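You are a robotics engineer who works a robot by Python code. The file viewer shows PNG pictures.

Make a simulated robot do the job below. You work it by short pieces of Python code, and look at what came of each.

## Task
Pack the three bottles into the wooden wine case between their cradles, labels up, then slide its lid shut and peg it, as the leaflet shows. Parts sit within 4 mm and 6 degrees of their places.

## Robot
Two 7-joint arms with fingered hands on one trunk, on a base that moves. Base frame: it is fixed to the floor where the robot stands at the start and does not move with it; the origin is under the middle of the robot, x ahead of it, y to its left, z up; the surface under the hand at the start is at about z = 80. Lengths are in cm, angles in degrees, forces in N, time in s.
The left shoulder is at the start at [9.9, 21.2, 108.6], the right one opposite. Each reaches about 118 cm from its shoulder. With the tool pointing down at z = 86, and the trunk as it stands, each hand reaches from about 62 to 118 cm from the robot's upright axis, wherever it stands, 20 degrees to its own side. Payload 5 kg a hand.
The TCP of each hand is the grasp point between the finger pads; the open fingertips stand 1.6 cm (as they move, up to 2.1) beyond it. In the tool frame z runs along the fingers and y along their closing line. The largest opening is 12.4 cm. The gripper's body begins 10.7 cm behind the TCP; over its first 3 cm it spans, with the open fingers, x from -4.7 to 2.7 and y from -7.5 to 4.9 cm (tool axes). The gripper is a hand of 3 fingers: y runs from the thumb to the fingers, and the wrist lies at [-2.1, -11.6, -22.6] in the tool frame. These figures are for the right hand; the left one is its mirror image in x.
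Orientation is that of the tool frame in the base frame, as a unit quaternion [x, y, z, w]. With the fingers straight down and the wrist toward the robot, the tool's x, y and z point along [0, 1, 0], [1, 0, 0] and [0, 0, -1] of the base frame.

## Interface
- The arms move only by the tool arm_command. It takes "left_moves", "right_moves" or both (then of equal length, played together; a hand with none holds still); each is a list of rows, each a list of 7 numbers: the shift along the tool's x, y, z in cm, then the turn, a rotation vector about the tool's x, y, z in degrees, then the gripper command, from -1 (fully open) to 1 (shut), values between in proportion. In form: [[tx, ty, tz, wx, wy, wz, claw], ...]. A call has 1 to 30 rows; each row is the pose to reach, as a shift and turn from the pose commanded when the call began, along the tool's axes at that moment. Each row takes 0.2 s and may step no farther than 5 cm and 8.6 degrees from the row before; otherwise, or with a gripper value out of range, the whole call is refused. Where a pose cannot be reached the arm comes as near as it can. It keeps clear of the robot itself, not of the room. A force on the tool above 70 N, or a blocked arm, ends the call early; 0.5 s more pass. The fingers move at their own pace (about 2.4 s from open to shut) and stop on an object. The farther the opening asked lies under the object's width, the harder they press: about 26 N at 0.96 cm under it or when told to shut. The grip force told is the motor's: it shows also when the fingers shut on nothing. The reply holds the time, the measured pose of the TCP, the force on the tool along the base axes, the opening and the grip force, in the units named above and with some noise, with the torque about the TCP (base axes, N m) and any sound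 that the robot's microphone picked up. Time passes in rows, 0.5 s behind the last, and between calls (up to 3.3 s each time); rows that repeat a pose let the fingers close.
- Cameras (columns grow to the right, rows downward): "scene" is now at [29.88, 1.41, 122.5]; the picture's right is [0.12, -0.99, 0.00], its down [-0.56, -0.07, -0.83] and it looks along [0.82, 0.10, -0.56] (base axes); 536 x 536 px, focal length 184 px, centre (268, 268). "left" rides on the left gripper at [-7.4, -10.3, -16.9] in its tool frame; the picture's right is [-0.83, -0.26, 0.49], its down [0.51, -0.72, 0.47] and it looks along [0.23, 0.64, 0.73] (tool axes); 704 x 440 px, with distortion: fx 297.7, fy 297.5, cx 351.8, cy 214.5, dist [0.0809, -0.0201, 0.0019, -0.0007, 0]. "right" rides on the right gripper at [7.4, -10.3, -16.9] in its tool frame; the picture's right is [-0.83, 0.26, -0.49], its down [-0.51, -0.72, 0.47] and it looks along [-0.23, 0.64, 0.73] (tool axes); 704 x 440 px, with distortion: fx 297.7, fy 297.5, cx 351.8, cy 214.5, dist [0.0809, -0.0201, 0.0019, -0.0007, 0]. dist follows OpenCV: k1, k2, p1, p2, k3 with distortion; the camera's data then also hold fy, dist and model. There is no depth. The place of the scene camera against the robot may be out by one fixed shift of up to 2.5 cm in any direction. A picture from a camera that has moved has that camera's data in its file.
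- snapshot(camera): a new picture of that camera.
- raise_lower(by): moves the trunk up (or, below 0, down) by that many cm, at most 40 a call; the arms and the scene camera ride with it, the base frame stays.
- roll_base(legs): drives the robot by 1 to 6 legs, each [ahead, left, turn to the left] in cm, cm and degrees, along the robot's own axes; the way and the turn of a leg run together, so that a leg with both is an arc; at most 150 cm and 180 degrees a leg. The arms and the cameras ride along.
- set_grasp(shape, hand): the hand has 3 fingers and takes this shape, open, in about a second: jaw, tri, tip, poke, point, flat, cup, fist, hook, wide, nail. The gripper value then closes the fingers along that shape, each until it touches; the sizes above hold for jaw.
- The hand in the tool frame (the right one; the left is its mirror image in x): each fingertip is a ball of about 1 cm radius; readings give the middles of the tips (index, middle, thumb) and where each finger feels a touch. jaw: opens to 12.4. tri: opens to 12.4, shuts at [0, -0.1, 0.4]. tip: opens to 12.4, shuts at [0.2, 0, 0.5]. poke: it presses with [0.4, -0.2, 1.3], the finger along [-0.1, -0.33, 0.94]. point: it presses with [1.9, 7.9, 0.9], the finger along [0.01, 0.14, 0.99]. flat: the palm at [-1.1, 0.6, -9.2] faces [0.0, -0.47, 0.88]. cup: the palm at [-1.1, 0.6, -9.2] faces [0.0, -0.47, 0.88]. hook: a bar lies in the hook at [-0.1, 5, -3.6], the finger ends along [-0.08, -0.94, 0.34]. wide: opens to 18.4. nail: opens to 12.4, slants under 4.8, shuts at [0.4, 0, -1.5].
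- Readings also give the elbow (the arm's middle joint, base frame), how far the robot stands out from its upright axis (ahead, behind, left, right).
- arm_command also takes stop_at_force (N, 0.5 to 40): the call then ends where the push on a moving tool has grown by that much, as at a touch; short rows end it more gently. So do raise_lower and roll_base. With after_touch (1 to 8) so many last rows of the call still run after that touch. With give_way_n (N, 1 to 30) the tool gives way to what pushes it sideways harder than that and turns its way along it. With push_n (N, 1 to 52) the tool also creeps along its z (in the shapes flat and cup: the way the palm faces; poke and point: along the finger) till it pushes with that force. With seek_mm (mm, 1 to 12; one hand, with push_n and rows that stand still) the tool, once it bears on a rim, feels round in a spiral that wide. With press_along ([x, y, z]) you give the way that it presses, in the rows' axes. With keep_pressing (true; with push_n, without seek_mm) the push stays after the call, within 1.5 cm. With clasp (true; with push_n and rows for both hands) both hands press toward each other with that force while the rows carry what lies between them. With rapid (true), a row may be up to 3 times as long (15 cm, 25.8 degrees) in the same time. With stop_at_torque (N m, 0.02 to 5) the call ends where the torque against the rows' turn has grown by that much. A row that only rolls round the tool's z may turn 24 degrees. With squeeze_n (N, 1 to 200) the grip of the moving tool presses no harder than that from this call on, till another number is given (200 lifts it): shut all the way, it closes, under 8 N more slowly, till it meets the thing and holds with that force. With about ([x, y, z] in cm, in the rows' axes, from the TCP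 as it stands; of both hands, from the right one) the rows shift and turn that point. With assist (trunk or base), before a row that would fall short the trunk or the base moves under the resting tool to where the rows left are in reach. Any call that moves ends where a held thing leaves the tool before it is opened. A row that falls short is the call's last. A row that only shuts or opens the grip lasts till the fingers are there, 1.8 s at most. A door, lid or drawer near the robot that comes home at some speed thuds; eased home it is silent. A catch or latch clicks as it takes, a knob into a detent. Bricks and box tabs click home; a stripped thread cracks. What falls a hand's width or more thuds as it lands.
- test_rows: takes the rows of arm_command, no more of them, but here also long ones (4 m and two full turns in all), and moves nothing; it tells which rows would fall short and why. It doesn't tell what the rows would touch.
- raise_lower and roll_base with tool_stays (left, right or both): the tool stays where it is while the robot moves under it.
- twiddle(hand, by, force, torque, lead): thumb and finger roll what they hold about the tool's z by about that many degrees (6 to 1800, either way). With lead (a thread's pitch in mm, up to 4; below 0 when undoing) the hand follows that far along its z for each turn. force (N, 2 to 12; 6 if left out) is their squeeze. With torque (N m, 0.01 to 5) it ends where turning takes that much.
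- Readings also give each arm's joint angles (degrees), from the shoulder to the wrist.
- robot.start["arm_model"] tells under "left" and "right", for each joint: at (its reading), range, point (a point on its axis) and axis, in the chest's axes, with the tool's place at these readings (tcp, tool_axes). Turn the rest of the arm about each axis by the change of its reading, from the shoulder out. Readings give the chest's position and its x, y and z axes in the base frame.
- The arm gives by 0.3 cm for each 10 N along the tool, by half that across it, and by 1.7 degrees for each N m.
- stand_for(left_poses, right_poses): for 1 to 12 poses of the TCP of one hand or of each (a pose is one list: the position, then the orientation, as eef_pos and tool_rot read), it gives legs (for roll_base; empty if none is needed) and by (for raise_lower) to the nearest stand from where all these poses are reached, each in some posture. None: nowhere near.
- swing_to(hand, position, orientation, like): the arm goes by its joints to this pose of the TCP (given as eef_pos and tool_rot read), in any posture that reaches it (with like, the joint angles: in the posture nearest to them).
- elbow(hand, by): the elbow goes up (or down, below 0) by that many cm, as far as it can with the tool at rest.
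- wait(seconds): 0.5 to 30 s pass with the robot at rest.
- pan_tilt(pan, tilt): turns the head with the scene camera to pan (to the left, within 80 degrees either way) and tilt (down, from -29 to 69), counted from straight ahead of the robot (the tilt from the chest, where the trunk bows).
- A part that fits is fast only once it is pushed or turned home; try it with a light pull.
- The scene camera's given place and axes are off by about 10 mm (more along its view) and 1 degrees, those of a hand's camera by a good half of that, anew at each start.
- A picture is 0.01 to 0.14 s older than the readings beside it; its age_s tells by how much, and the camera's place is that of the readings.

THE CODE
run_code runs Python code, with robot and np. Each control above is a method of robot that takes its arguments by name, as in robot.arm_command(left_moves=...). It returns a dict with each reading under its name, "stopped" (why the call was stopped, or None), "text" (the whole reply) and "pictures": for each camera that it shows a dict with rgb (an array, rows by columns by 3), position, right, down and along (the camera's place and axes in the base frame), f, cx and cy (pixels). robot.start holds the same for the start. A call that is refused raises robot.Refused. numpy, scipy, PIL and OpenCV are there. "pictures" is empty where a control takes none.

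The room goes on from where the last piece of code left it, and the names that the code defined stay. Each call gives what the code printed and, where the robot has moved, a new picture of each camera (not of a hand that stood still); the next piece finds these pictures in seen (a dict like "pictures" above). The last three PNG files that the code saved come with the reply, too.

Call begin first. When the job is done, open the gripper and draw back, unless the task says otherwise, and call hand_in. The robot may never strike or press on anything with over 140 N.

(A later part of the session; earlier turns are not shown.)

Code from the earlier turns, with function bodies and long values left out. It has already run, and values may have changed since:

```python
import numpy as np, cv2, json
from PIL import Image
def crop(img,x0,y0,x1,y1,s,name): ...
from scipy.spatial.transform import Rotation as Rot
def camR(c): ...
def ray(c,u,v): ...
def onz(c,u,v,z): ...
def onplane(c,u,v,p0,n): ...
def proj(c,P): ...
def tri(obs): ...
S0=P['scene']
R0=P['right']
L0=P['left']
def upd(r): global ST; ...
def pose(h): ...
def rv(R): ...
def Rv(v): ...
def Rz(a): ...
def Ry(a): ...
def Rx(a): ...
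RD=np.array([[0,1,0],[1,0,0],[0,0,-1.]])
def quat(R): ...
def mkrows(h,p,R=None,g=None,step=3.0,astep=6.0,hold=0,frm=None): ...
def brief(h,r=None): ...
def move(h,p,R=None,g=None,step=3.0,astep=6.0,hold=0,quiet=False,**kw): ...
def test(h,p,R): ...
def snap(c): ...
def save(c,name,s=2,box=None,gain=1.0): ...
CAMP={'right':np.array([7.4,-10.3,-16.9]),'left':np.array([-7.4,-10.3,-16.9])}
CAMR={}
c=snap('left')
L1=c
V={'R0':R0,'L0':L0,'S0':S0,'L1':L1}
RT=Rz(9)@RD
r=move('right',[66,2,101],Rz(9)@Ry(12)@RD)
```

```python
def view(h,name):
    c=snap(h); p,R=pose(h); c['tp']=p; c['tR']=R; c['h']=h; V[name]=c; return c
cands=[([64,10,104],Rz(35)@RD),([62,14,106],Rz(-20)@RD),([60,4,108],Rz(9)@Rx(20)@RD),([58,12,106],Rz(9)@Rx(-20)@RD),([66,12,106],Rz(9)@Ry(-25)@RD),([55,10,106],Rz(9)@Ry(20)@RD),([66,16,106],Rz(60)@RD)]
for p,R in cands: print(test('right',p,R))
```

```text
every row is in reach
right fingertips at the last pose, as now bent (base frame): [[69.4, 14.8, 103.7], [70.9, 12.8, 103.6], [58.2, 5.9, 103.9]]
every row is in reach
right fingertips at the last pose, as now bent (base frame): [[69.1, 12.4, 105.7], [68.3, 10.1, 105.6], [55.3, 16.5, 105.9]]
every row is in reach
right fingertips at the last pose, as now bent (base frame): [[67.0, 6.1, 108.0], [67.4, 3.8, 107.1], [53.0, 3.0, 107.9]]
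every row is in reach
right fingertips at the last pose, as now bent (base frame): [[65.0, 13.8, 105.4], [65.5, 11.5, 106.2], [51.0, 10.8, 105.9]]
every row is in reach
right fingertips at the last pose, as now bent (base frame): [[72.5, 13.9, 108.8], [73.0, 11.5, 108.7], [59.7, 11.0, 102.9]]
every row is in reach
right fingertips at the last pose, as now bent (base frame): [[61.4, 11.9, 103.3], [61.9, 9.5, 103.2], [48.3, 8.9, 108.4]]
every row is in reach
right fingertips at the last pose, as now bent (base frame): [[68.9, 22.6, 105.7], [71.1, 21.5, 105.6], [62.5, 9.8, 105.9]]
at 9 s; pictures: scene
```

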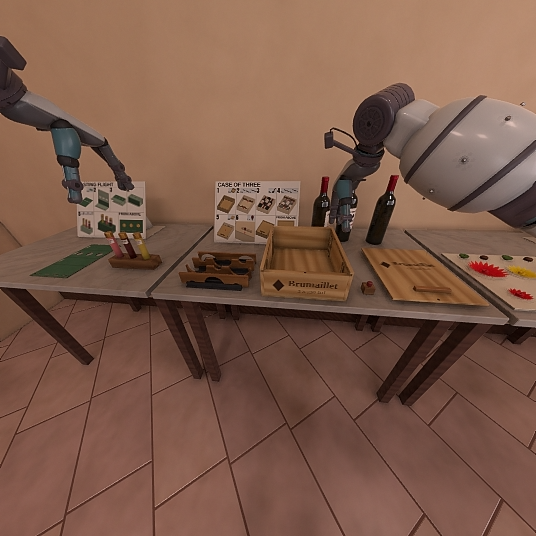

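```python
for i,(p,R) in enumerate(cands):
    r=move('right',p,R,hold=3)
    if r['stopped']: break
    view('right','Rc%d'%i)
def mosaic(names,fn,cols=2,gain=1.2):
    ims=[V[n]['rgb'] for n in names]
    while len(ims)%cols: ims.append(np.zeros_like(ims[0]))
    m=np.vstack([np.hstack(ims[i:i+cols]) for i in range(0,len(ims),cols)])
    save(m,fn,1,None,gain)
mosaic(['Rc%d'%i for i in range(7)],'a.png')
```

```text
right t 10.8 p [ 64.11   9.99 104.13] F [-0.4, 0.8, -0.2] T [0.06, 0.01, 0.01] open 12.36 gf 0.1 stop: None
   err [ 0.11 -0.01  0.13] [-0.05 -0.1  -0.03]
right t 13.9 p [ 62.17  14.05 106.07] F [-0.2, -0.5, 0.9] T [-0.01, -0.07, -0.03] open 12.36 gf 0.1 stop: None
   err [0.17 0.05 0.07] [-0.12 -0.23 -0.04]
right t 15.9 p [ 59.88   3.94 107.86] F [-0.3, -0.1, 0.2] T [-0.01, -0.03, 0.04] open 12.36 gf 0.1 stop: None
   err [-0.12 -0.06 -0.14] [0.26 0.07 0.07]
right t 18.4 p [ 58.02  12.1  106.18] F [0.6, 0.3, -0.6] T [0.01, -0.02, 0.02] open 12.36 gf 0.1 stop: None
   err [0.02 0.1  0.18] [-0.01  0.02 -0.03]
right t 20.5 p [ 65.86  11.87 105.77] F [0.0, 0.2, 0.7] T [0.02, -0.03, -0.02] open 12.36 gf 0.1 stop: None
   err [-0.14 -0.13 -0.23] [ 0.09  0.19 -0.09]
right t 22.8 p [ 55.14  10.06 106.18] F [-0.3, 0.0, 0.6] T [0.01, 0.0, -0.01] open 12.36 gf 0.0 stop: None
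   err [0.14 0.06 0.18] [-0.24  0.08 -0.06]
right t 25.9 p [ 65.95  16.11 105.85] F [-0.5, 0.2, 0.3] T [0.02, 0.02, 0.03] open 12.36 gf 0.1 stop: None
   err [-0.05  0.11 -0.15] [0.17 0.19 0.45]
at 26 s; pictures: scene, right, a.png
```

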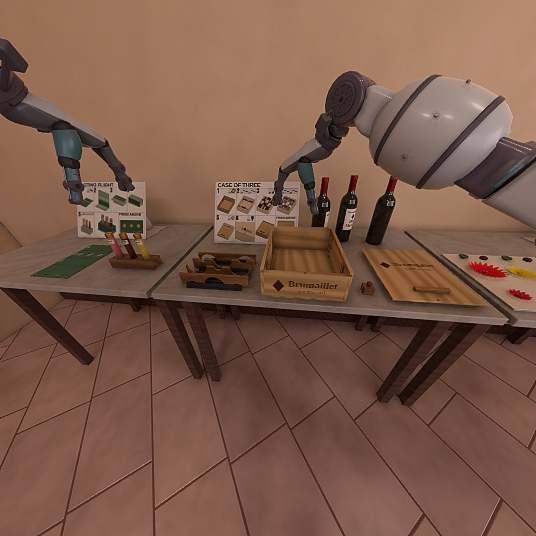

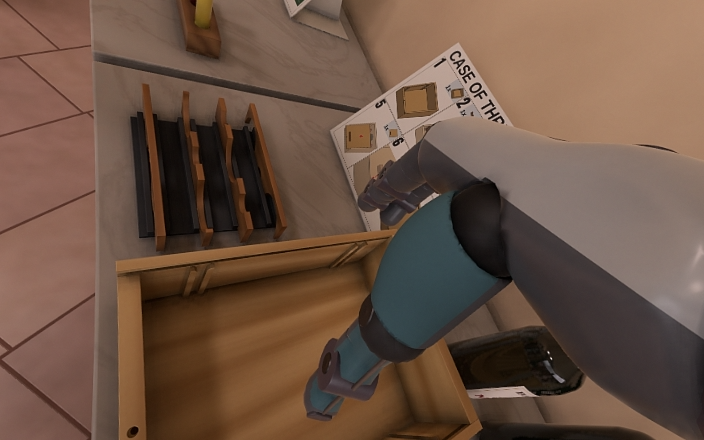

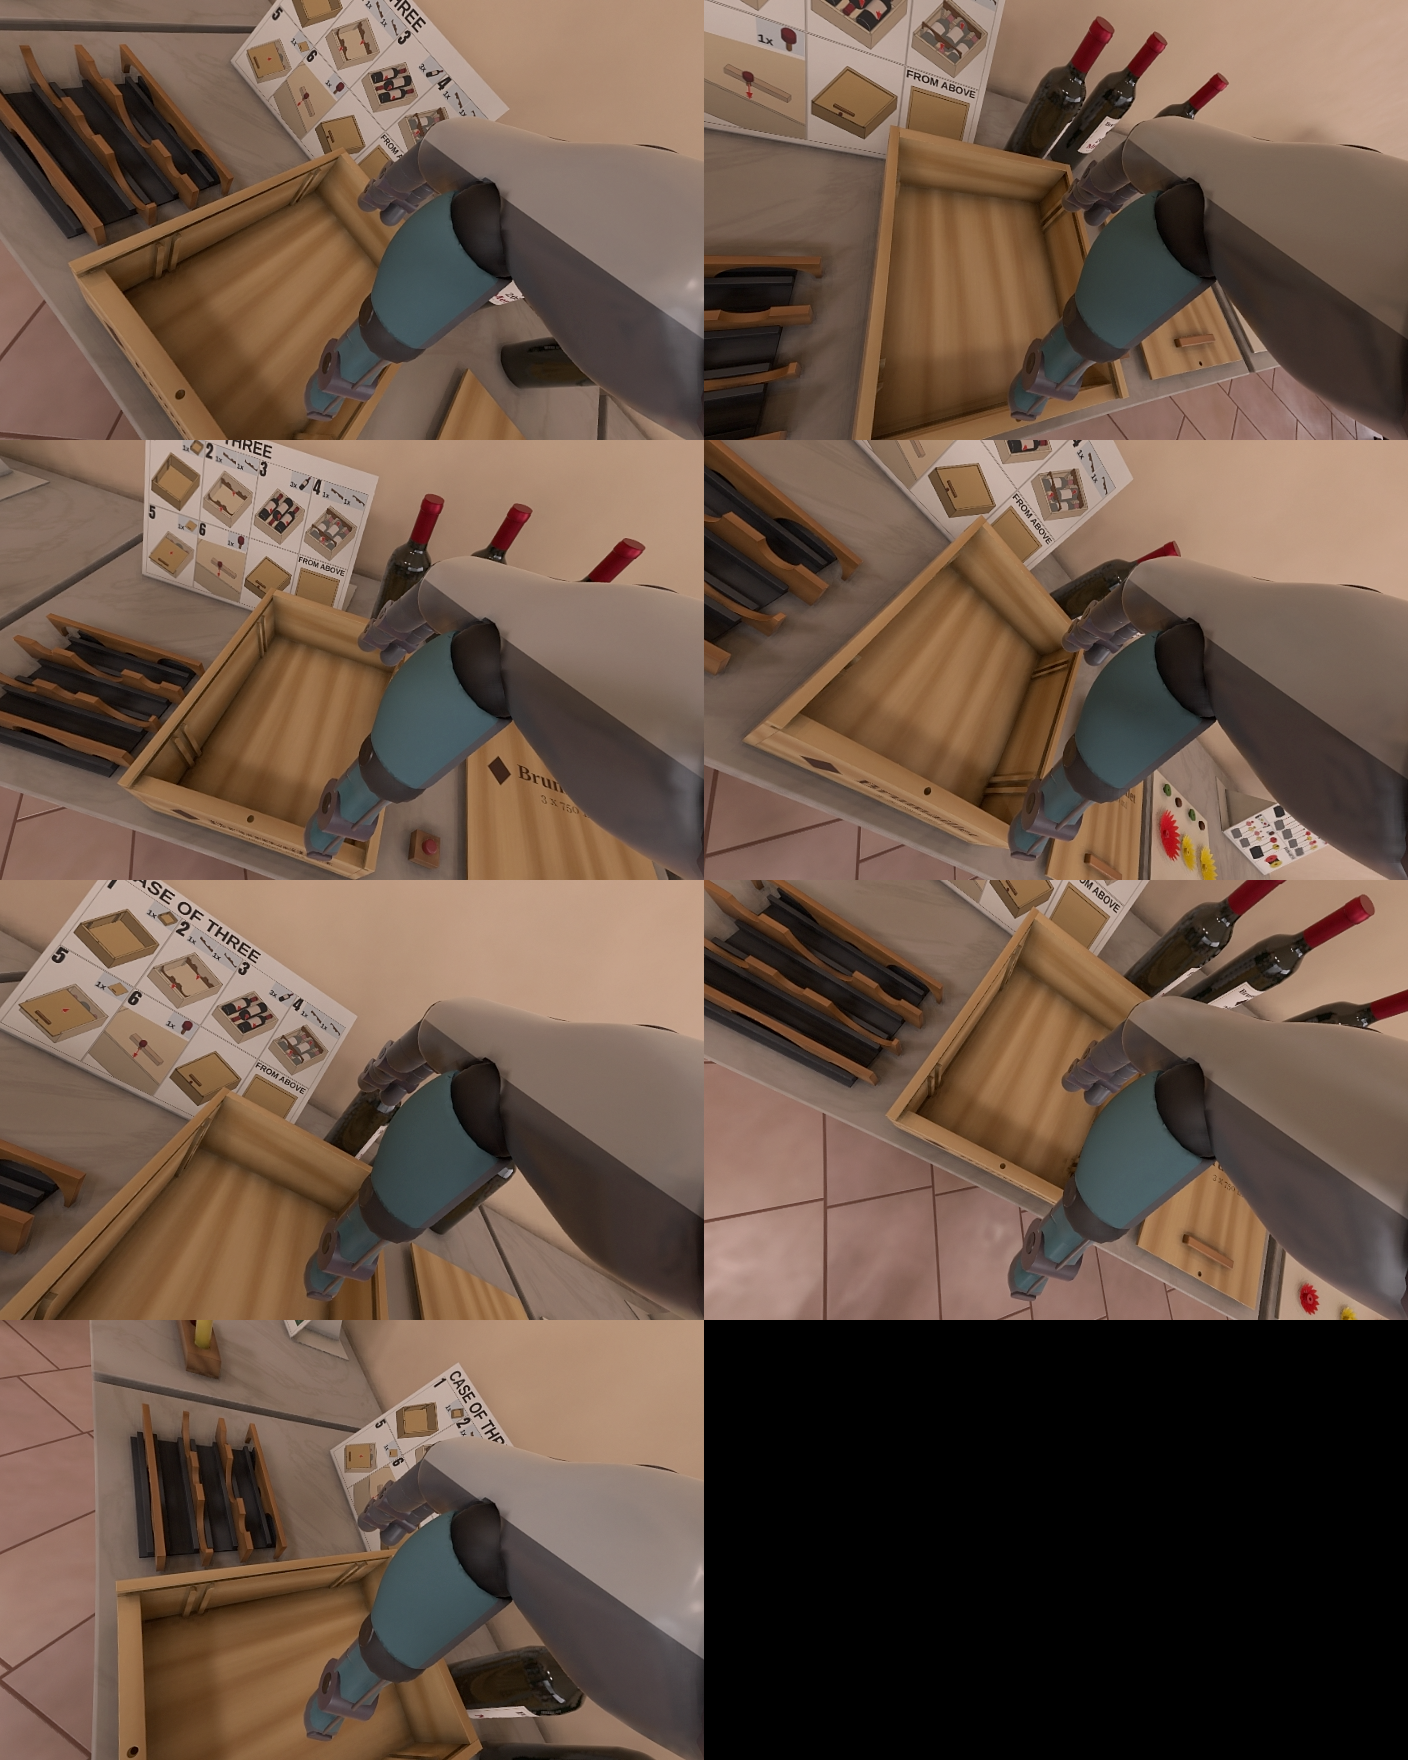

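```python
r=move('right',[58,-18,104],RT,hold=3); view('right','Rc7')
r=move('right',[62,-34,104],Rz(15)@RD,hold=3); view('right','Rc8')
candsL=[([56,48,104],RT),([60,34,104],Rz(-15)@RD),([58,30,106],Rz(35)@RD),([56,36,108],Rz(9)@Rx(-20)@RD),([56,26,106],Rz(9)@Rx(20)@RD),([62,32,106],Rz(9)@Ry(-25)@RD),([60,26,104],Rz(9)@Ry(15)@RD),([62,22,106],Rz(-40)@RD)]
for i,(p,R) in enumerate(candsL):
    t=test('left',p,R)
    if not t.startswith('every'): print(i,t); continue
    r=move('left',p,R,hold=3)
    if r['stopped']: break
    view('left','Lc%d'%i)
mosaic([n for n in V if n.startswith('Lc')],'a.png')
mosaic(['Rc7','Rc8'],'b.png')
```

```text
right t 29.0 p [ 57.92 -18.03 104.21] F [0.0, 0.2, 0.0] T [-0.03, -0.02, -0.06] open 12.36 gf 0.1 stop: None
   err [-0.08 -0.03  0.21] [ 0.09 -0.07 -0.4 ]
right t 30.9 p [ 61.99 -33.98 103.96] F [0.1, 0.7, -1.5] T [0.02, 0.03, 0.0] open 12.36 gf 0.0 stop: None
   err [-0.01  0.02 -0.04] [-0.25  0.05  0.11]
left t 33.2 p [ 56.12  48.06 104.01] F [0.0, -0.4, 0.0] T [0.01, -0.01, 0.01] open 12.39 gf 0.1 stop: None
   err [0.12 0.06 0.01] [-0.07 -0.09 -0.08]
left t 35.0 p [ 60.04  33.76 103.93] F [0.6, 0.2, 0.5] T [0.02, -0.04, -0.02] open 12.39 gf 0.1 stop: None
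   err [ 0.04 -0.24 -0.07] [-0.16  0.02  0.3 ]
left t 37.4 p [ 58.03  30.13 105.91] F [-0.3, -0.7, 0.3] T [-0.01, 0.04, -0.01] open 12.39 gf 0.0 stop: None
   err [ 0.03  0.13 -0.09] [-0.05  0.15 -0.18]
left t 39.5 p [ 55.86  35.91 108.08] F [-0.3, -0.4, 0.0] T [-0.02, 0.01, 0.03] open 12.39 gf 0.1 stop: None
   err [-0.14 -0.09  0.08] [ 0.18 -0.32 -0.13]
left t 41.7 p [ 55.92  25.93 105.95] F [-0.1, -0.3, 0.5] T [0.05, -0.02, -0.01] open 12.39 gf 0.0 stop: None
   err [-0.08 -0.07 -0.05] [-0.31  0.08  0.25]
left t 43.8 p [ 62.06  32.16 106.15] F [0.9, 0.0, 0.4] T [0.01, -0.02, -0.01] open 12.39 gf 0.0 stop: None
   err [0.06 0.16 0.15] [ 0.51  0.3  -0.16]
left t 46.1 p [ 60.1   25.75 103.88] F [1.1, 0.0, -0.2] T [0.0, -0.01, -0.03] open 12.39 gf 0.2 stop: None
   err [ 0.1  -0.25 -0.12] [-0.29 -0.36 -0.21]
left t 48.6 p [ 61.92  22.28 106.02] F [0.1, 0.3, 0.4] T [0.0, -0.01, -0.01] open 12.39 gf 0.1 stop: None
   err [-0.08  0.28  0.02] [0.26 0.25 0.05]
at 49 s; pictures: scene, right, left, a.png, b.png
```

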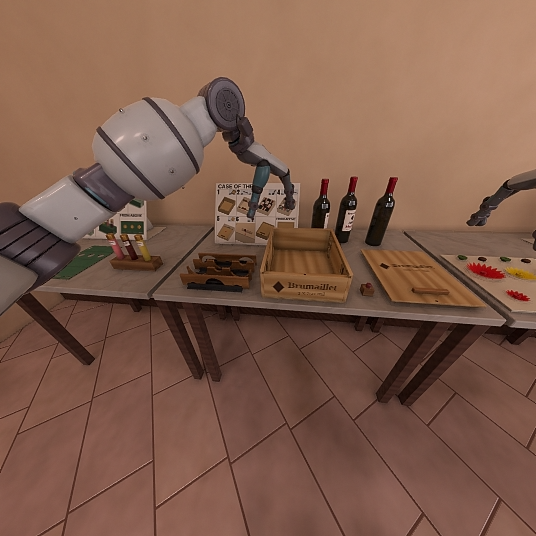

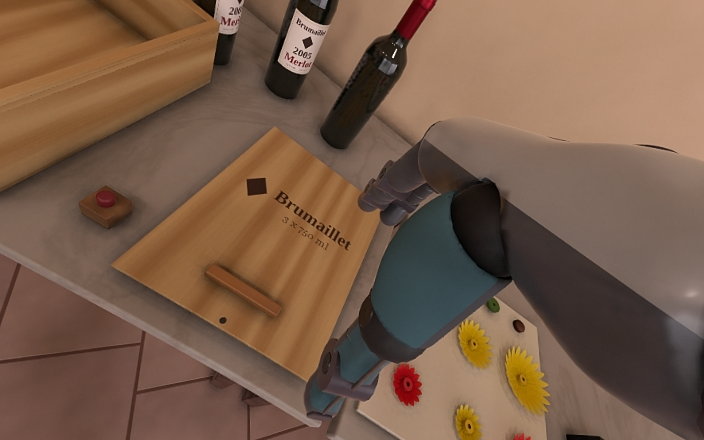

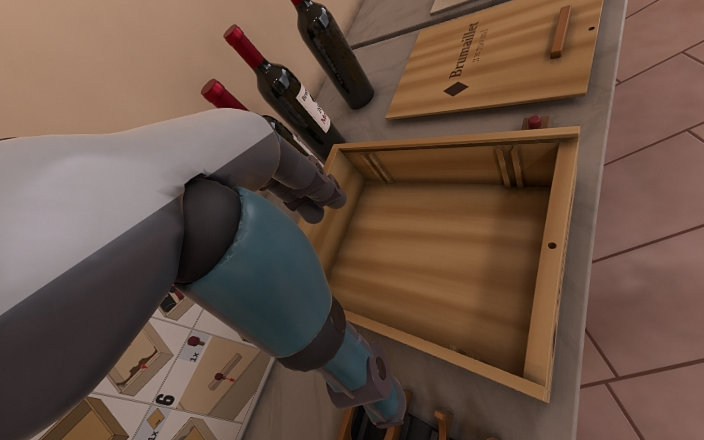

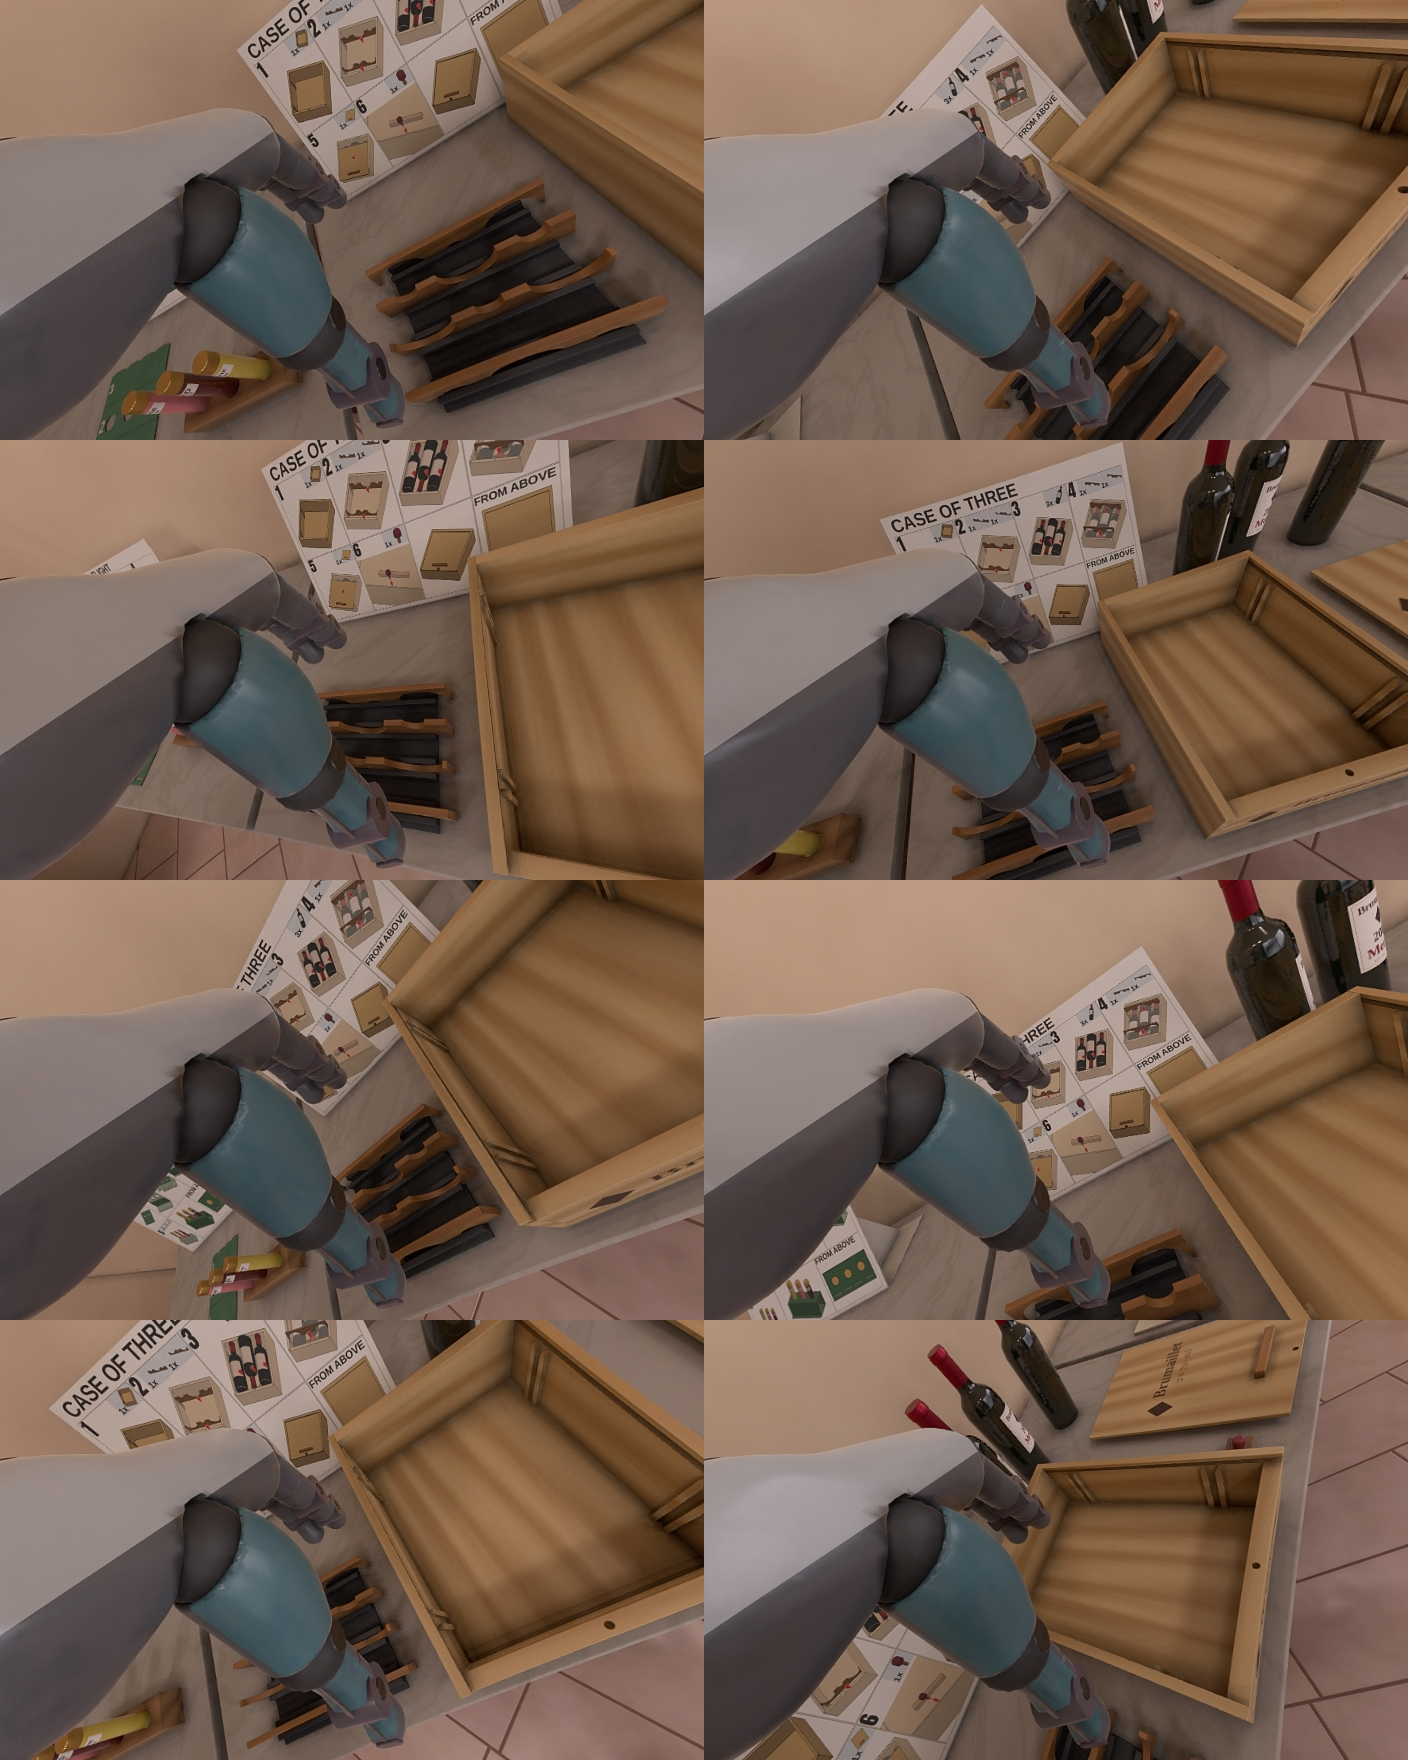

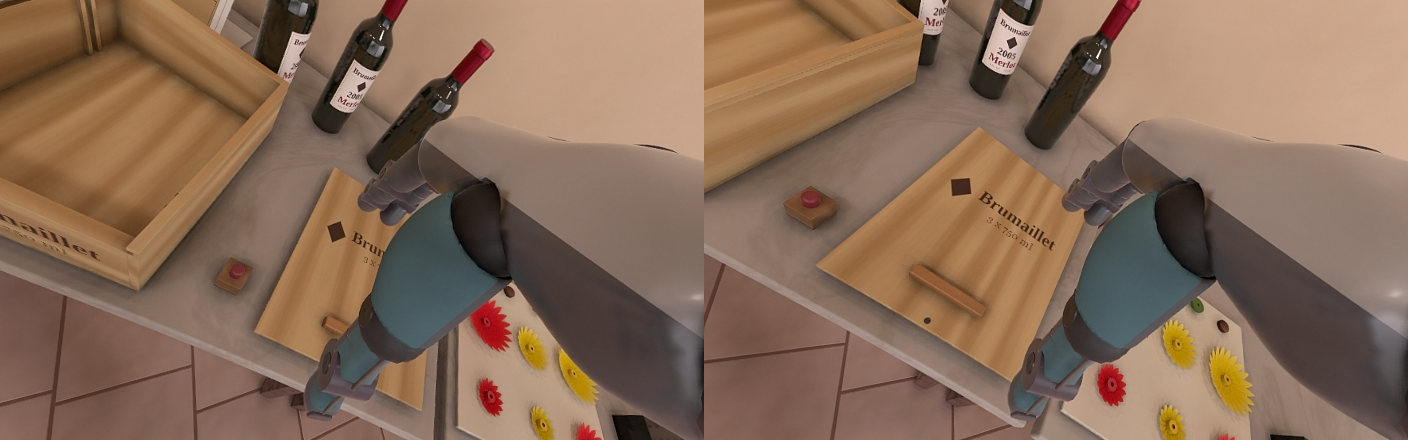

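```python
from scipy.optimize import least_squares
from scipy.sparse import lil_matrix
for n in V:
    if n[0] in 'RL': V[n]['h']='right' if n[0]=='R' else 'left'
for n in V:
    c=V[n]
    if 'tp' in c:
        print(n,c['tR'].T@(c['position']-c['tp']),rv((c['tR'].T@camR(c))@CAMR[c['h']].T))
names=[n for n in V if n[0] in 'RL']
# hand masks
mR=np.full((440,704),255,np.uint8); cv2.fillPoly(mR,[np.array([[704,140],[560,128],[440,110],[415,135],[350,195],[360,222],[385,232],[355,305],[315,345],[298,400],[305,428],[345,425],[385,395],[425,360],[510,295],[600,400],[680,440],[704,440]])],0)
mL=mR[:,::-1].copy(); mL=np.minimum(mL,np.roll(mL,-8,0))
sift=cv2.SIFT_create(contrastThreshold=0.015)
FE={}
for n in names:
    g=cv2.cvtColor(V[n]['rgb'],cv2.COLOR_RGB2GRAY); g=cv2.resize(g,None,fx=2,fy=2,interpolation=cv2.INTER_CUBIC)
    m=cv2.resize(mR if n[0]=='R' else mL,None,fx=2,fy=2,interpolation=cv2.INTER_NEAREST)
    k,d=sift.detectAndCompute(g,m)
    pts=np.array([q.pt for q in k]); pts=(pts-0.25+0.5)/2-0.5
    FE[n]=(pts,d)
print({n:len(FE[n][0]) for n in names})
def rays(c,pts):
    K=np.array([[c['f'],0,c['cx']],[0,c['fy'],c['cy']],[0,0,1]])
    p=cv2.undistortPointsIter(pts.reshape(-1,1,2).astype(float),K,np.array(c['dist']),None,None,(3,50,1e-9))[:,0]
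    return np.c_[p,np.ones(len(p))]
bf=cv2.BFMatcher()
par={}
def find(a):
    while par.setdefault(a,a)!=a: a=par[a]
    return a
nm=0
for i,a in enumerate(names):
    for b in names[i+1:]:
        ms=[m for m,n2 in bf.knnMatch(FE[a][1],FE[b][1],k=2) if m.distance<0.75*n2.distance]
        if not ms: continue
        ia=np.array([m.queryIdx for m in ms]);ib=np.array([m.trainIdx for m in ms])
        da=rays(V[a],FE[a][0][ia])@camR(V[a]).T; db=rays(V[b],FE[b][0][ib])@camR(V[b]).T
        da/=np.linalg.norm(da,axis=1)[:,None];db/=np.linalg.norm(db,axis=1)[:,None]
        t=V[b]['position']-V[a]['position']; nn=np.cross(da,db); ln=np.linalg.norm(nn,axis=1)
        dist=np.abs(nn@t)/ln
        sa=np.sum(np.cross(t,db)*nn,1)/ln**2
        X=V[a]['position']+da*sa[:,None]
        ok=(dist<1.0)&(sa>15)&(X[:,2]>76)&(X[:,2]<115)&(X[:,0]<115)
        for x,y in zip(ia[ok],ib[ok]):
            par[find((a,int(x)))]=find((b,int(y))); nm+=1
tr={}
for k in list(par): tr.setdefault(find(k),[]).append(k)
tracks=[t for t in tr.values() if len(t)>=3 and len(set(a for a,b in t))==len(t)]
print(nm,len(tracks),sum(map(len,tracks)))
from collections import Counter
print(Counter(a for t in tracks for a,b in t))
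```

```text
Rc0 [  7.33 -10.17 -16.87] [-0.03  0.02  0.03]
Rc1 [  7.19 -10.32 -16.78] [-0.02  0.05 -0.03]
Rc2 [  7.48 -10.27 -16.95] [ 0.01 -0.24  0.05]
Rc3 [  7.34 -10.4  -16.87] [-0.06 -0.14 -0.04]
Rc4 [  7.33 -10.32 -17.06] [ 0.03 -0.1   0.01]
Rc5 [  7.25 -10.38 -16.74] [-0.04 -0.08 -0.1 ]
Rc6 [  7.51 -10.34 -16.82] [-0.05 -0.27  0.09]
Rc7 [  7.3  -10.47 -17.  ] [-0.13 -0.   -0.08]
Rc8 [  7.41 -10.38 -16.97] [-0.18 -0.14  0.06]
Lc0 [ -7.49 -10.16 -16.81] [-0.06  0.05 -0.09]
Lc1 [ -7.38 -10.29 -16.83] [ 0.01  0.04 -0.02]
Lc2 [ -7.36 -10.42 -16.91] [-0.18 -0.01 -0.12]
Lc3 [ -7.3  -10.28 -16.96] [ 0.05 -0.08 -0.13]
Lc4 [ -7.51 -10.22 -16.95] [-0.14  0.09 -0.08]
Lc5 [ -7.55 -10.26 -16.85] [ 0.04 -0.07 -0.13]
Lc6 [ -7.33 -10.39 -16.99] [ 0.02  0.08 -0.1 ]
Lc7 [ -7.5  -10.15 -17.04] [ 0.04 -0.03 -0.12]
{'R0': 2198, 'L0': 2985, 'L1': 3577, 'R2': 3088, 'L2': 2387, 'R3': 2629, 'R4': 2114, 'Rc0': 2849, 'Rc1': 2853, 'Rc2': 3350, 'Rc3': 2672, 'Rc4': 3141, 'Rc5': 2514, 'Rc6': 1817, 'Rc7': 1805, 'Rc8': 1731, 'Lc0': 2871, 'Lc1': 1789, 'Lc2': 2700, 'Lc3': 3083, 'Lc4': 2615, 'Lc5': 2853, 'Lc6': 2921, 'Lc7': 2035}
25204 1844 9186
Counter({'Rc4': 632, 'Rc2': 607, 'L1': 596, 'L0': 565, 'Rc0': 537, 'Lc2': 530, 'Lc3': 526, 'Lc5': 511, 'Lc4': 495, 'Lc6': 475, 'Lc0': 470, 'R2': 388, 'Rc1': 369, 'Rc3': 336, 'Lc1': 323, 'L2': 294, 'Rc6': 269, 'R3': 266, 'Rc5': 234, 'Lc7': 228, 'R0': 203, 'R4': 202, 'Rc7': 88, 'Rc8': 42})
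at 49 s; pictures: none, as the robot has not moved
```

```python
def run_ba(names,tracks,sp=0.03,sr=0.03,iters=3):
    vi={n:i for i,n in enumerate(names)}
    ov=np.array([vi[a] for t in tracks for a,b in t]); ot=np.array([j for j,t in enumerate(tracks) for _ in t])
    uv=np.array([FE[a][0][b] for t in tracks for a,b in t]); xy=rays(V[names[0]],uv)
    Pc=np.array([V[n]['position'] for n in names]); Rc=np.array([Rot.from_matrix(camR(V[n])).as_matrix() for n in names]); hh=np.array([0 if n[0]=='R' else 1 for n in names])
    nv=len(names); w=np.ones(len(ov))
    def cams(x):
        he=x[:12].reshape(2,6)[hh]; pv=x[12:].reshape(nv,6)
        d=he+pv
        return Pc+np.einsum('nij,nj->ni',Rc,d[:,:3]),Rc@Rot.from_rotvec(np.radians(d[:,3:])).as_matrix()
    def solve(x):
        p,R=cams(x); d=np.einsum('nij,nj->ni',R[ov],xy); d/=np.linalg.norm(d,axis=1)[:,None]
        M=(np.eye(3)-d[:,:,None]*d[:,None,:])*w[:,None,None]
        A=np.zeros((len(tracks),3,3));b=np.zeros((len(tracks),3))
        np.add.at(A,ot,M);np.add.at(b,ot,np.einsum('nij,nj->ni',M,p[ov]))
        X=np.linalg.solve(A+1e-9*np.eye(3),b[...,None])[...,0]
        q=np.einsum('nji,nj->ni',R[ov],X[ot]-p[ov])
        return X,(q[:,:2]/q[:,2:]-xy[:,:2])*297.6,q[:,2]
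    def f(x):
        X,e,_=solve(x); pv=x[12:].reshape(nv,6)
        return np.r_[(e*np.sqrt(w0)[:,None]).ravel()/1.0,(pv[:,:3]/sp).ravel(),(pv[:,3:]/sr).ravel(),(x[:12]/0.6)]
    x=np.zeros(12+6*nv); w0=np.ones(len(ov))
    for it in range(iters):
        X,e,z=solve(x); en=np.linalg.norm(e,axis=1); s=[3,1,0.5,0.4][min(it,3)]
        w0=1/(1+(en/s)**2)**2; w=w0/np.maximum(z,10)**2*1600
        res=least_squares(f,x,max_nfev=6); x=res.x
        X,e,z=solve(x); print(it,np.median(np.linalg.norm(e,axis=1)),x[:12])
    cov=np.linalg.inv(res.jac.T@res.jac); print('sd',np.sqrt(np.diag(cov))[:12])
    return x,X
x,X=run_ba(names,tracks,0.05,0.05,4)
print(x[12:].reshape(-1,6))
```

```text
0 0.3739753108408566 [ 0.09  0.21 -0.31  0.33 -0.04  0.51  0.03  0.27  0.59 -0.18 -0.3   0.37]
1 0.23939145465112444 [ 0.04  0.26 -0.32  0.38  0.02  0.56  0.11  0.31  0.64 -0.15 -0.41  0.45]
2 0.21007183041468927 [ 0.03  0.27 -0.32  0.39  0.04  0.57  0.13  0.33  0.65 -0.14 -0.43  0.47]
3 0.19732011097252222 [ 0.02  0.28 -0.32  0.39  0.05  0.58  0.13  0.34  0.65 -0.14 -0.43  0.48]
sd [0.06 0.07 0.06 0.06 0.06 0.05 0.06 0.07 0.05 0.06 0.06 0.05]
[[-0.    0.04  0.01 -0.04  0.01 -0.01]
 [ 0.06 -0.01  0.06 -0.    0.04 -0.02]
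 [-0.01  0.03  0.02 -0.02 -0.01  0.02]
 [-0.02 -0.03 -0.    0.04 -0.04  0.04]
 [-0.01  0.02  0.02 -0.03 -0.02  0.02]
 [ 0.04  0.02  0.03 -0.03  0.03  0.01]
 [-0.02 -0.03  0.    0.02 -0.01 -0.03]
 [-0.03  0.01 -0.04 -0.01 -0.02 -0.03]
 [ 0.01  0.03 -0.03 -0.01  0.   -0.02]
 [ 0.02 -0.02  0.01  0.03  0.01 -0.02]
 [-0.01  0.03  0.03 -0.04 -0.01  0.01]
 [-0.03 -0.01  0.02  0.   -0.02 -0.  ]
 [ 0.01 -0.05 -0.03  0.04  0.01  0.03]
 [ 0.02 -0.02 -0.01  0.02  0.03  0.03]
 [ 0.    0.03 -0.   -0.04  0.01 -0.  ]
 [-0.   -0.   -0.    0.   -0.   -0.  ]
 [ 0.02  0.03 -0.07  0.01  0.04 -0.02]
 [-0.03 -0.01 -0.    0.01 -0.02 -0.02]
 [ 0.02 -0.    0.01 -0.01  0.03 -0.01]
 [ 0.01 -0.05  0.01  0.04  0.    0.03]
 [-0.04  0.03 -0.01 -0.03 -0.03 -0.02]
 [-0.06  0.03 -0.02 -0.02 -0.05  0.  ]
 [ 0.02 -0.05  0.02  0.03  0.03  0.  ]
 [-0.   -0.01 -0.02  0.01 -0.    0.01]]
at 49 s; pictures: none, as the robot has not moved
```

```python
HE={'right':x[:6].copy(),'left':x[6:12].copy()}
def fix(c,h,extra=None):
    c=dict(c); d=HE[h]+(0 if extra is None else extra); R=Rot.from_matrix(camR(c)).as_matrix()
    c['raw']=(np.array(c['position']),R)
    c['position']=np.array(c['position'])+R@d[:3]; R2=R@Rv(d[3:])
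    c['right'],c['down'],c['along']=R2.T; c['h']=h
    # tool pose from the (low-noise) camera pose
    c['tR']=R@CAMRn[h].T; c['tp']=c['raw'][0]-c['tR']@CAMP[h]
    return c
CAMRn={}
for h in('right','left'):
    Rs=[V[n]['tR'].T@camR(V[n]) for n in V if 'tp' in V[n] and V[n]['h']==h]
    CAMRn[h]=Rot.from_matrix(np.array(Rs)).mean().as_matrix()
    CAMP[h]=np.mean([V[n]['tR'].T@(V[n]['position']-V[n]['tp']) for n in V if 'tp' in V[n] and V[n]['h']==h],0); print(CAMP[h]); print(np.round(CAMRn[h],4).tolist())
CAMP={'right':np.array([7.36,-10.32,-16.9]),'left':np.array([-7.40,-10.29,-16.91])}
W={n:fix(V[n],V[n]['h'],x[12:].reshape(-1,6)[i]) for i,n in enumerate(names)}
def view(h,name=None):
    c=fix(snap(h),h)
    if name: W[name]=c
    return c
def px3(u,v,s=3,x0=0,y0=0): return ((u+0.5)/s-0.5+x0,(v+0.5)/s-0.5+y0)
def T(*obs): return tri([(W[n],u,v) for n,u,v in obs])
print('hole',T(('R3',*px3(581,806)),('R4',*px3(395,1112)),('Lc7',552,245.5),('Rc0',180,394.5),('R2',219,254)))
print('BL',T(('R3',*px3(731,91)),('R4',*px3(665,57))))
print('BR',T(('R3',*px3(1174,408)),('R4',*px3(1214,453)),('R0',233,155)))
print('FL',T(('R3',*px3(2,553)),('Rc6',116,261.5),('Lc7',549,394)))
print('FR',T(('R3',*px3(982,1012)),('Lc7',579,127)))
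print('FRbot',T(('R3',*px3(866,1064)),('Rc7',135,291),('R2',284,319)))
```

```text
[  7.35 -10.34 -16.9 ]
[[-0.8298, -0.5076, -0.2317], [0.2624, -0.7214, 0.6409], [-0.4925, 0.4711, 0.7318]]
[ -7.43 -10.27 -16.92]
[[-0.8301, 0.5067, 0.2327], [-0.2611, -0.722, 0.6407], [0.4926, 0.4711, 0.7317]]
hole (array([53.83, 10.02, 89.65]), [[0.5, 0.5], [1.2, -0.1], [-0.3, -0.3], [-0.7, 0.2], [-0.8, -0.5]])
BL (array([85.06, 28.38, 90.79]), [[0.0, 0.1], [-0.1, -0.1]])
BR (array([88.67,  2.03, 91.18]), [[0.2, -0.2], [0.1, -1.1], [0.0, 1.2]])
FL (array([50.96, 22.61, 91.81]), [[0.4, -0.4], [-3.6, 1.3], [-3.4, -0.4]])
FR (array([55.11, -3.3 , 90.72]), [[0.0, -0.0], [0.0, 0.0]])
FRbot (array([54.8 , -3.16, 81.02]), [[0.5, 0.7], [0.7, -0.9], [-0.6, 0.2]])
at 49 s; pictures: none, as the robot has not moved
```

```python
def ortho(c,o,ex,ey,xr,yr,res=20,grid=1,gain=1.3,label=True):
    # picture: right = ex, up = ey
    xs=np.arange(xr[0],xr[1],1/res); ys=np.arange(yr[1],yr[0],-1/res)
    Xg,Yg=np.meshgrid(xs,ys)
    Pw=np.array(o,float)+Xg.reshape(-1,1)*np.array(ex,float)+Yg.reshape(-1,1)*np.array(ey,float)
    uv=proj(c,Pw).astype(np.float32)
    q=(Pw-c['position'])@camR(c); bad=(q[:,2]<1)|(np.hypot(q[:,0],q[:,1])>1.7*q[:,2]); uv[bad]=-50
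    im=cv2.remap(c['rgb'],uv[:,0].reshape(Xg.shape),uv[:,1].reshape(Xg.shape),cv2.INTER_CUBIC)
    im=(255*(im/255.)**(1/gain)).astype(np.uint8); im=np.ascontiguousarray(im)
    if grid:
        ov=im.copy()
        gx=np.arange(np.ceil(xr[0]/grid)*grid,xr[1],grid); gy=np.arange(np.ceil(yr[0]/grid)*grid,yr[1],grid)
        for a in gx:
            for b in gy:
                u=int(round((a-xr[0])*res)); v=int(round((yr[1]-b)*res))
                cv2.line(ov,(u-2,v),(u+2,v),(0,255,255),1); cv2.line(ov,(u,v-2),(u,v+2),(0,255,255),1)
        im=cv2.addWeighted(im,0.35,ov,0.65,0)
        st=max(1,int(np.ceil(40/(res*grid))))
        for a in gx:
            if round(a/grid)%st==0: cv2.putText(im,'%g'%round(a,2),(int((a-xr[0])*res)-8,12),0,0.4,(255,255,0),1)
        for b in gy:
            if round(b/grid)%st==0: cv2.putText(im,'%g'%round(b,2),(1,int((yr[1]-b)*res)+4),0,0.4,(255,255,0),1)
    return im
def tile(ims,fn,cols=2):
    ims=list(ims)
    while len(ims)%cols: ims.append(np.zeros_like(ims[0]))
    Image.fromarray(np.vstack([np.hstack(ims[i:i+cols]) for i in range(0,len(ims),cols)])).save(fn)
# case frame: origin below the peg hole, u along the case (away), v to the left
CY=8.0; CO=np.array([53.83,10.02,0.])
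def frame(): 
    global EU,EV,EZ
    EU=Rz(CY)[:,0];EV=Rz(CY)[:,1];EZ=np.array([0,0,1.])
frame()
def C(u,v,z): return CO+u*EU+v*EV+z*EZ
def toC(p): d=np.array(p)-CO; return np.array([d@EU,d@EV,d[2]])
tile([ortho(W[n],C(0,0,90.8),-EV,EU,(-16,16),(-4,36),22) for n in ['R3','R4','Lc7','Lc6']],'a.png')
```

```text
at 49 s; pictures: a.png
```

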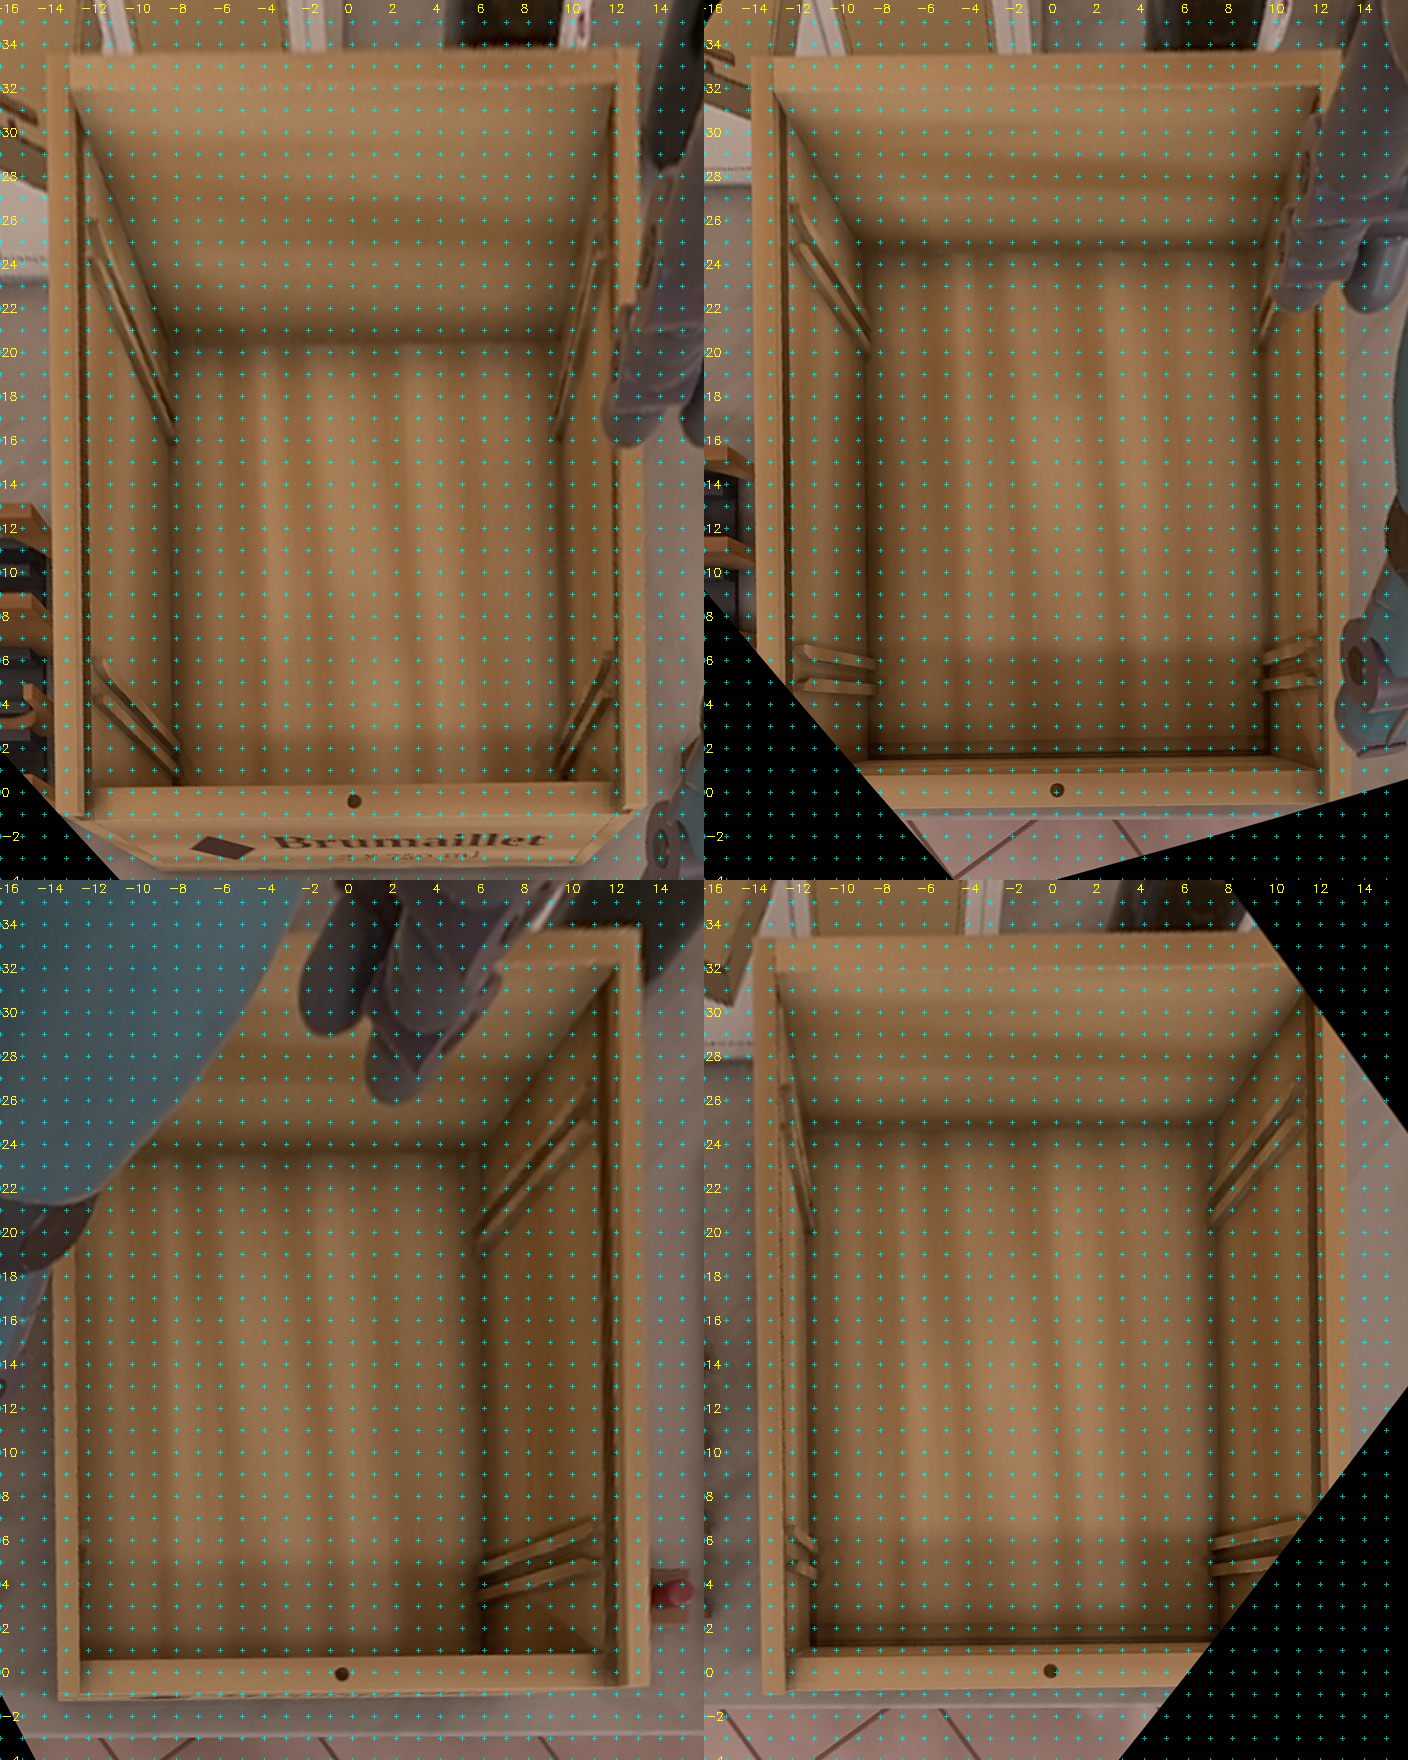

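```python
from scipy.ndimage import map_coordinates, gaussian_filter
def handmask(c):
    if 'mask' in c: return c['mask']
    return mR if c['h']=='right' else mL
def edge_obs(c,A,B,n=25,rng=3.0,thr=1.5,avg=2):
    t=np.linspace(0.04,0.96,n)[:,None]; Pw=A+(B-A)*t
    q=(Pw-c['position'])@camR(c)
    uv=proj(c,Pw); d=proj(c,Pw+(B-A)*1e-3)-uv; d/=np.linalg.norm(d,axis=1)[:,None]; nr=np.c_[-d[:,1],d[:,0]]
    if 'f32' not in c: c['f32']=gaussian_filter(c['rgb'].astype(np.float32),(0.6,0.6,0))
    H,Wd=c['rgb'].shape[:2]; m=handmask(c); out=[]
    s=np.arange(-rng-0.5,rng+0.51,0.25)
    for i in range(n):
        u,v=uv[i]
        if q[i,2]<3 or np.hypot(q[i,0],q[i,1])>1.6*q[i,2] or not(5<u<Wd-5 and 5<v<H-5) or m[int(v),int(u)]==0: continue
        pr=0
        for k in range(-avg,avg+1):
            pts=uv[i]+s[:,None]*nr[i]+k*d[i]
            pr=pr+np.stack([map_coordinates(c['f32'][...,ch],[pts[:,1],pts[:,0]],order=1) for ch in range(3)],1)
        pr/=(2*avg+1); g=np.linalg.norm(pr[4:]-pr[:-4],axis=1); j=np.argmax(g)
        if g[j]<thr*2 or j==0 or j==len(g)-1: continue
        off=0.5*(g[j-1]-g[j+1])/(g[j-1]-2*g[j]+g[j+1]-1e-9)
        out.append((t[i,0],uv[i]+(s[j+2]+off*0.25)*nr[i],nr[i],g[j]))
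    return out
def fit_edges(model,p0,views,rngs=(4,2.5,1.5),prior=None,n=25,verbose=True,sel=None):
    p=np.array(p0,float)
    for rng in rngs:
        E=model(p); obs=[]
        for vi,c in enumerate(views):
            for ei,(A,B) in enumerate(E):
                if sel is not None and not sel(c,ei,A,B): continue
                o=edge_obs(c,A,B,n,rng)
                if len(o)>=3: obs.append((c,ei,np.array([a[0] for a in o]),np.array([a[1] for a in o]),np.array([a[2] for a in o])))
        def f(q):
            E=model(q); r=[np.sum((proj(c,E[ei][0]+(E[ei][1]-E[ei][0])*t[:,None])-uv)*nr,1) for c,ei,t,uv,nr in obs]
            if prior is not None: r.append((q-np.array(p0))/np.array(prior)*0.4)
            return np.concatenate(r)
        res=least_squares(f,p,loss='cauchy',f_scale=0.4); p=res.x
        if verbose: print(rng,len(res.fun),'med %.2f'%np.median(np.abs(res.fun)),p)
    return p
def overlay(c,E,fn=None,s=3,box=None,gain=1.3,pts=()):
    img=c['rgb']; box=box or (0,0,img.shape[1],img.shape[0]); img=img[box[1]:box[3],box[0]:box[2]]
    img=(255*(img/255.)**(1/gain)).astype(np.uint8)
    im=cv2.resize(img,None,fx=s,fy=s,interpolation=cv2.INTER_CUBIC)
    for A,B in E:
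        Pw=A+(B-A)*np.linspace(0,1,20)[:,None]; q=(Pw-c['position'])@camR(c); ok=(q[:,2]>2)&(np.hypot(q[:,0],q[:,1])<1.6*q[:,2])
        if ok.sum()<2: continue
        uv=(proj(c,Pw[ok])-box[:2]+0.5)*s-0.5
        cv2.polylines(im,[np.round(uv*16).astype(np.int32)],False,(0,255,0),1,cv2.LINE_AA,4)
    for Pw in pts:
        uv=(proj(c,Pw)-box[:2]+0.5)*s-0.5; cv2.drawMarker(im,(int(round(uv[0])),int(round(uv[1]))),(0,255,255),cv2.MARKER_CROSS,9,1)
    if fn: Image.fromarray(im).save(fn)
    return im
def case_model(p):
    x0,y0,yaw,Wo,Wi,ub,ubi,zt,uf,ufi,zf=p
    R=Rz(yaw); o=np.array([x0,y0,0]); F=lambda u,v,z:o+R@np.array([u,v,z])
    uf=-ufi
    E=[(F(uf,Wo,zt),F(ub,Wo,zt)),(F(uf,-Wo,zt),F(ub,-Wo,zt)),(F(uf,Wi,zt),F(ubi,Wi,zt)),(F(uf,-Wi,zt),F(ubi,-Wi,zt)),
       (F(ub,Wo,zt),F(ub,-Wo,zt)),(F(ubi,Wi,zt),F(ubi,-Wi,zt)),(F(uf,Wi,zf),F(uf,-Wi,zf)),(F(ufi,Wi,zf),F(ufi,-Wi,zf))]
    return E
vs=[W[n] for n in ['R0','R2','R3','R4','Rc0','Rc1','Rc2','Rc3','Rc5','Rc6','Lc1','Lc3','Lc4','Lc6','Lc7']]
pc=fit_edges(case_model,[53.83,10.02,8.7,13.35,12.45,33.6,32.1,90.8,-.75,.75,89.65],vs,prior=[1]*11)
overlay(W['R4'],case_model(pc),'a.png',3,(0,0,460,440)); _=overlay(W['Lc7'],case_model(pc),'b.png',4,(300,100,620,420))
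```

```text
4 1913 med 0.26 [53.8  10.03  8.74 13.38 12.33 33.46 32.03 90.95 -0.75  0.79 89.81]
2.5 2008 med 0.25 [53.8  10.03  8.74 13.37 12.34 33.43 32.01 90.98 -0.75  0.78 89.82]
1.5 1907 med 0.21 [53.8  10.04  8.73 13.36 12.35 33.4  31.98 91.01 -0.75  0.78 89.82]
at 49 s; pictures: a.png, b.png
```

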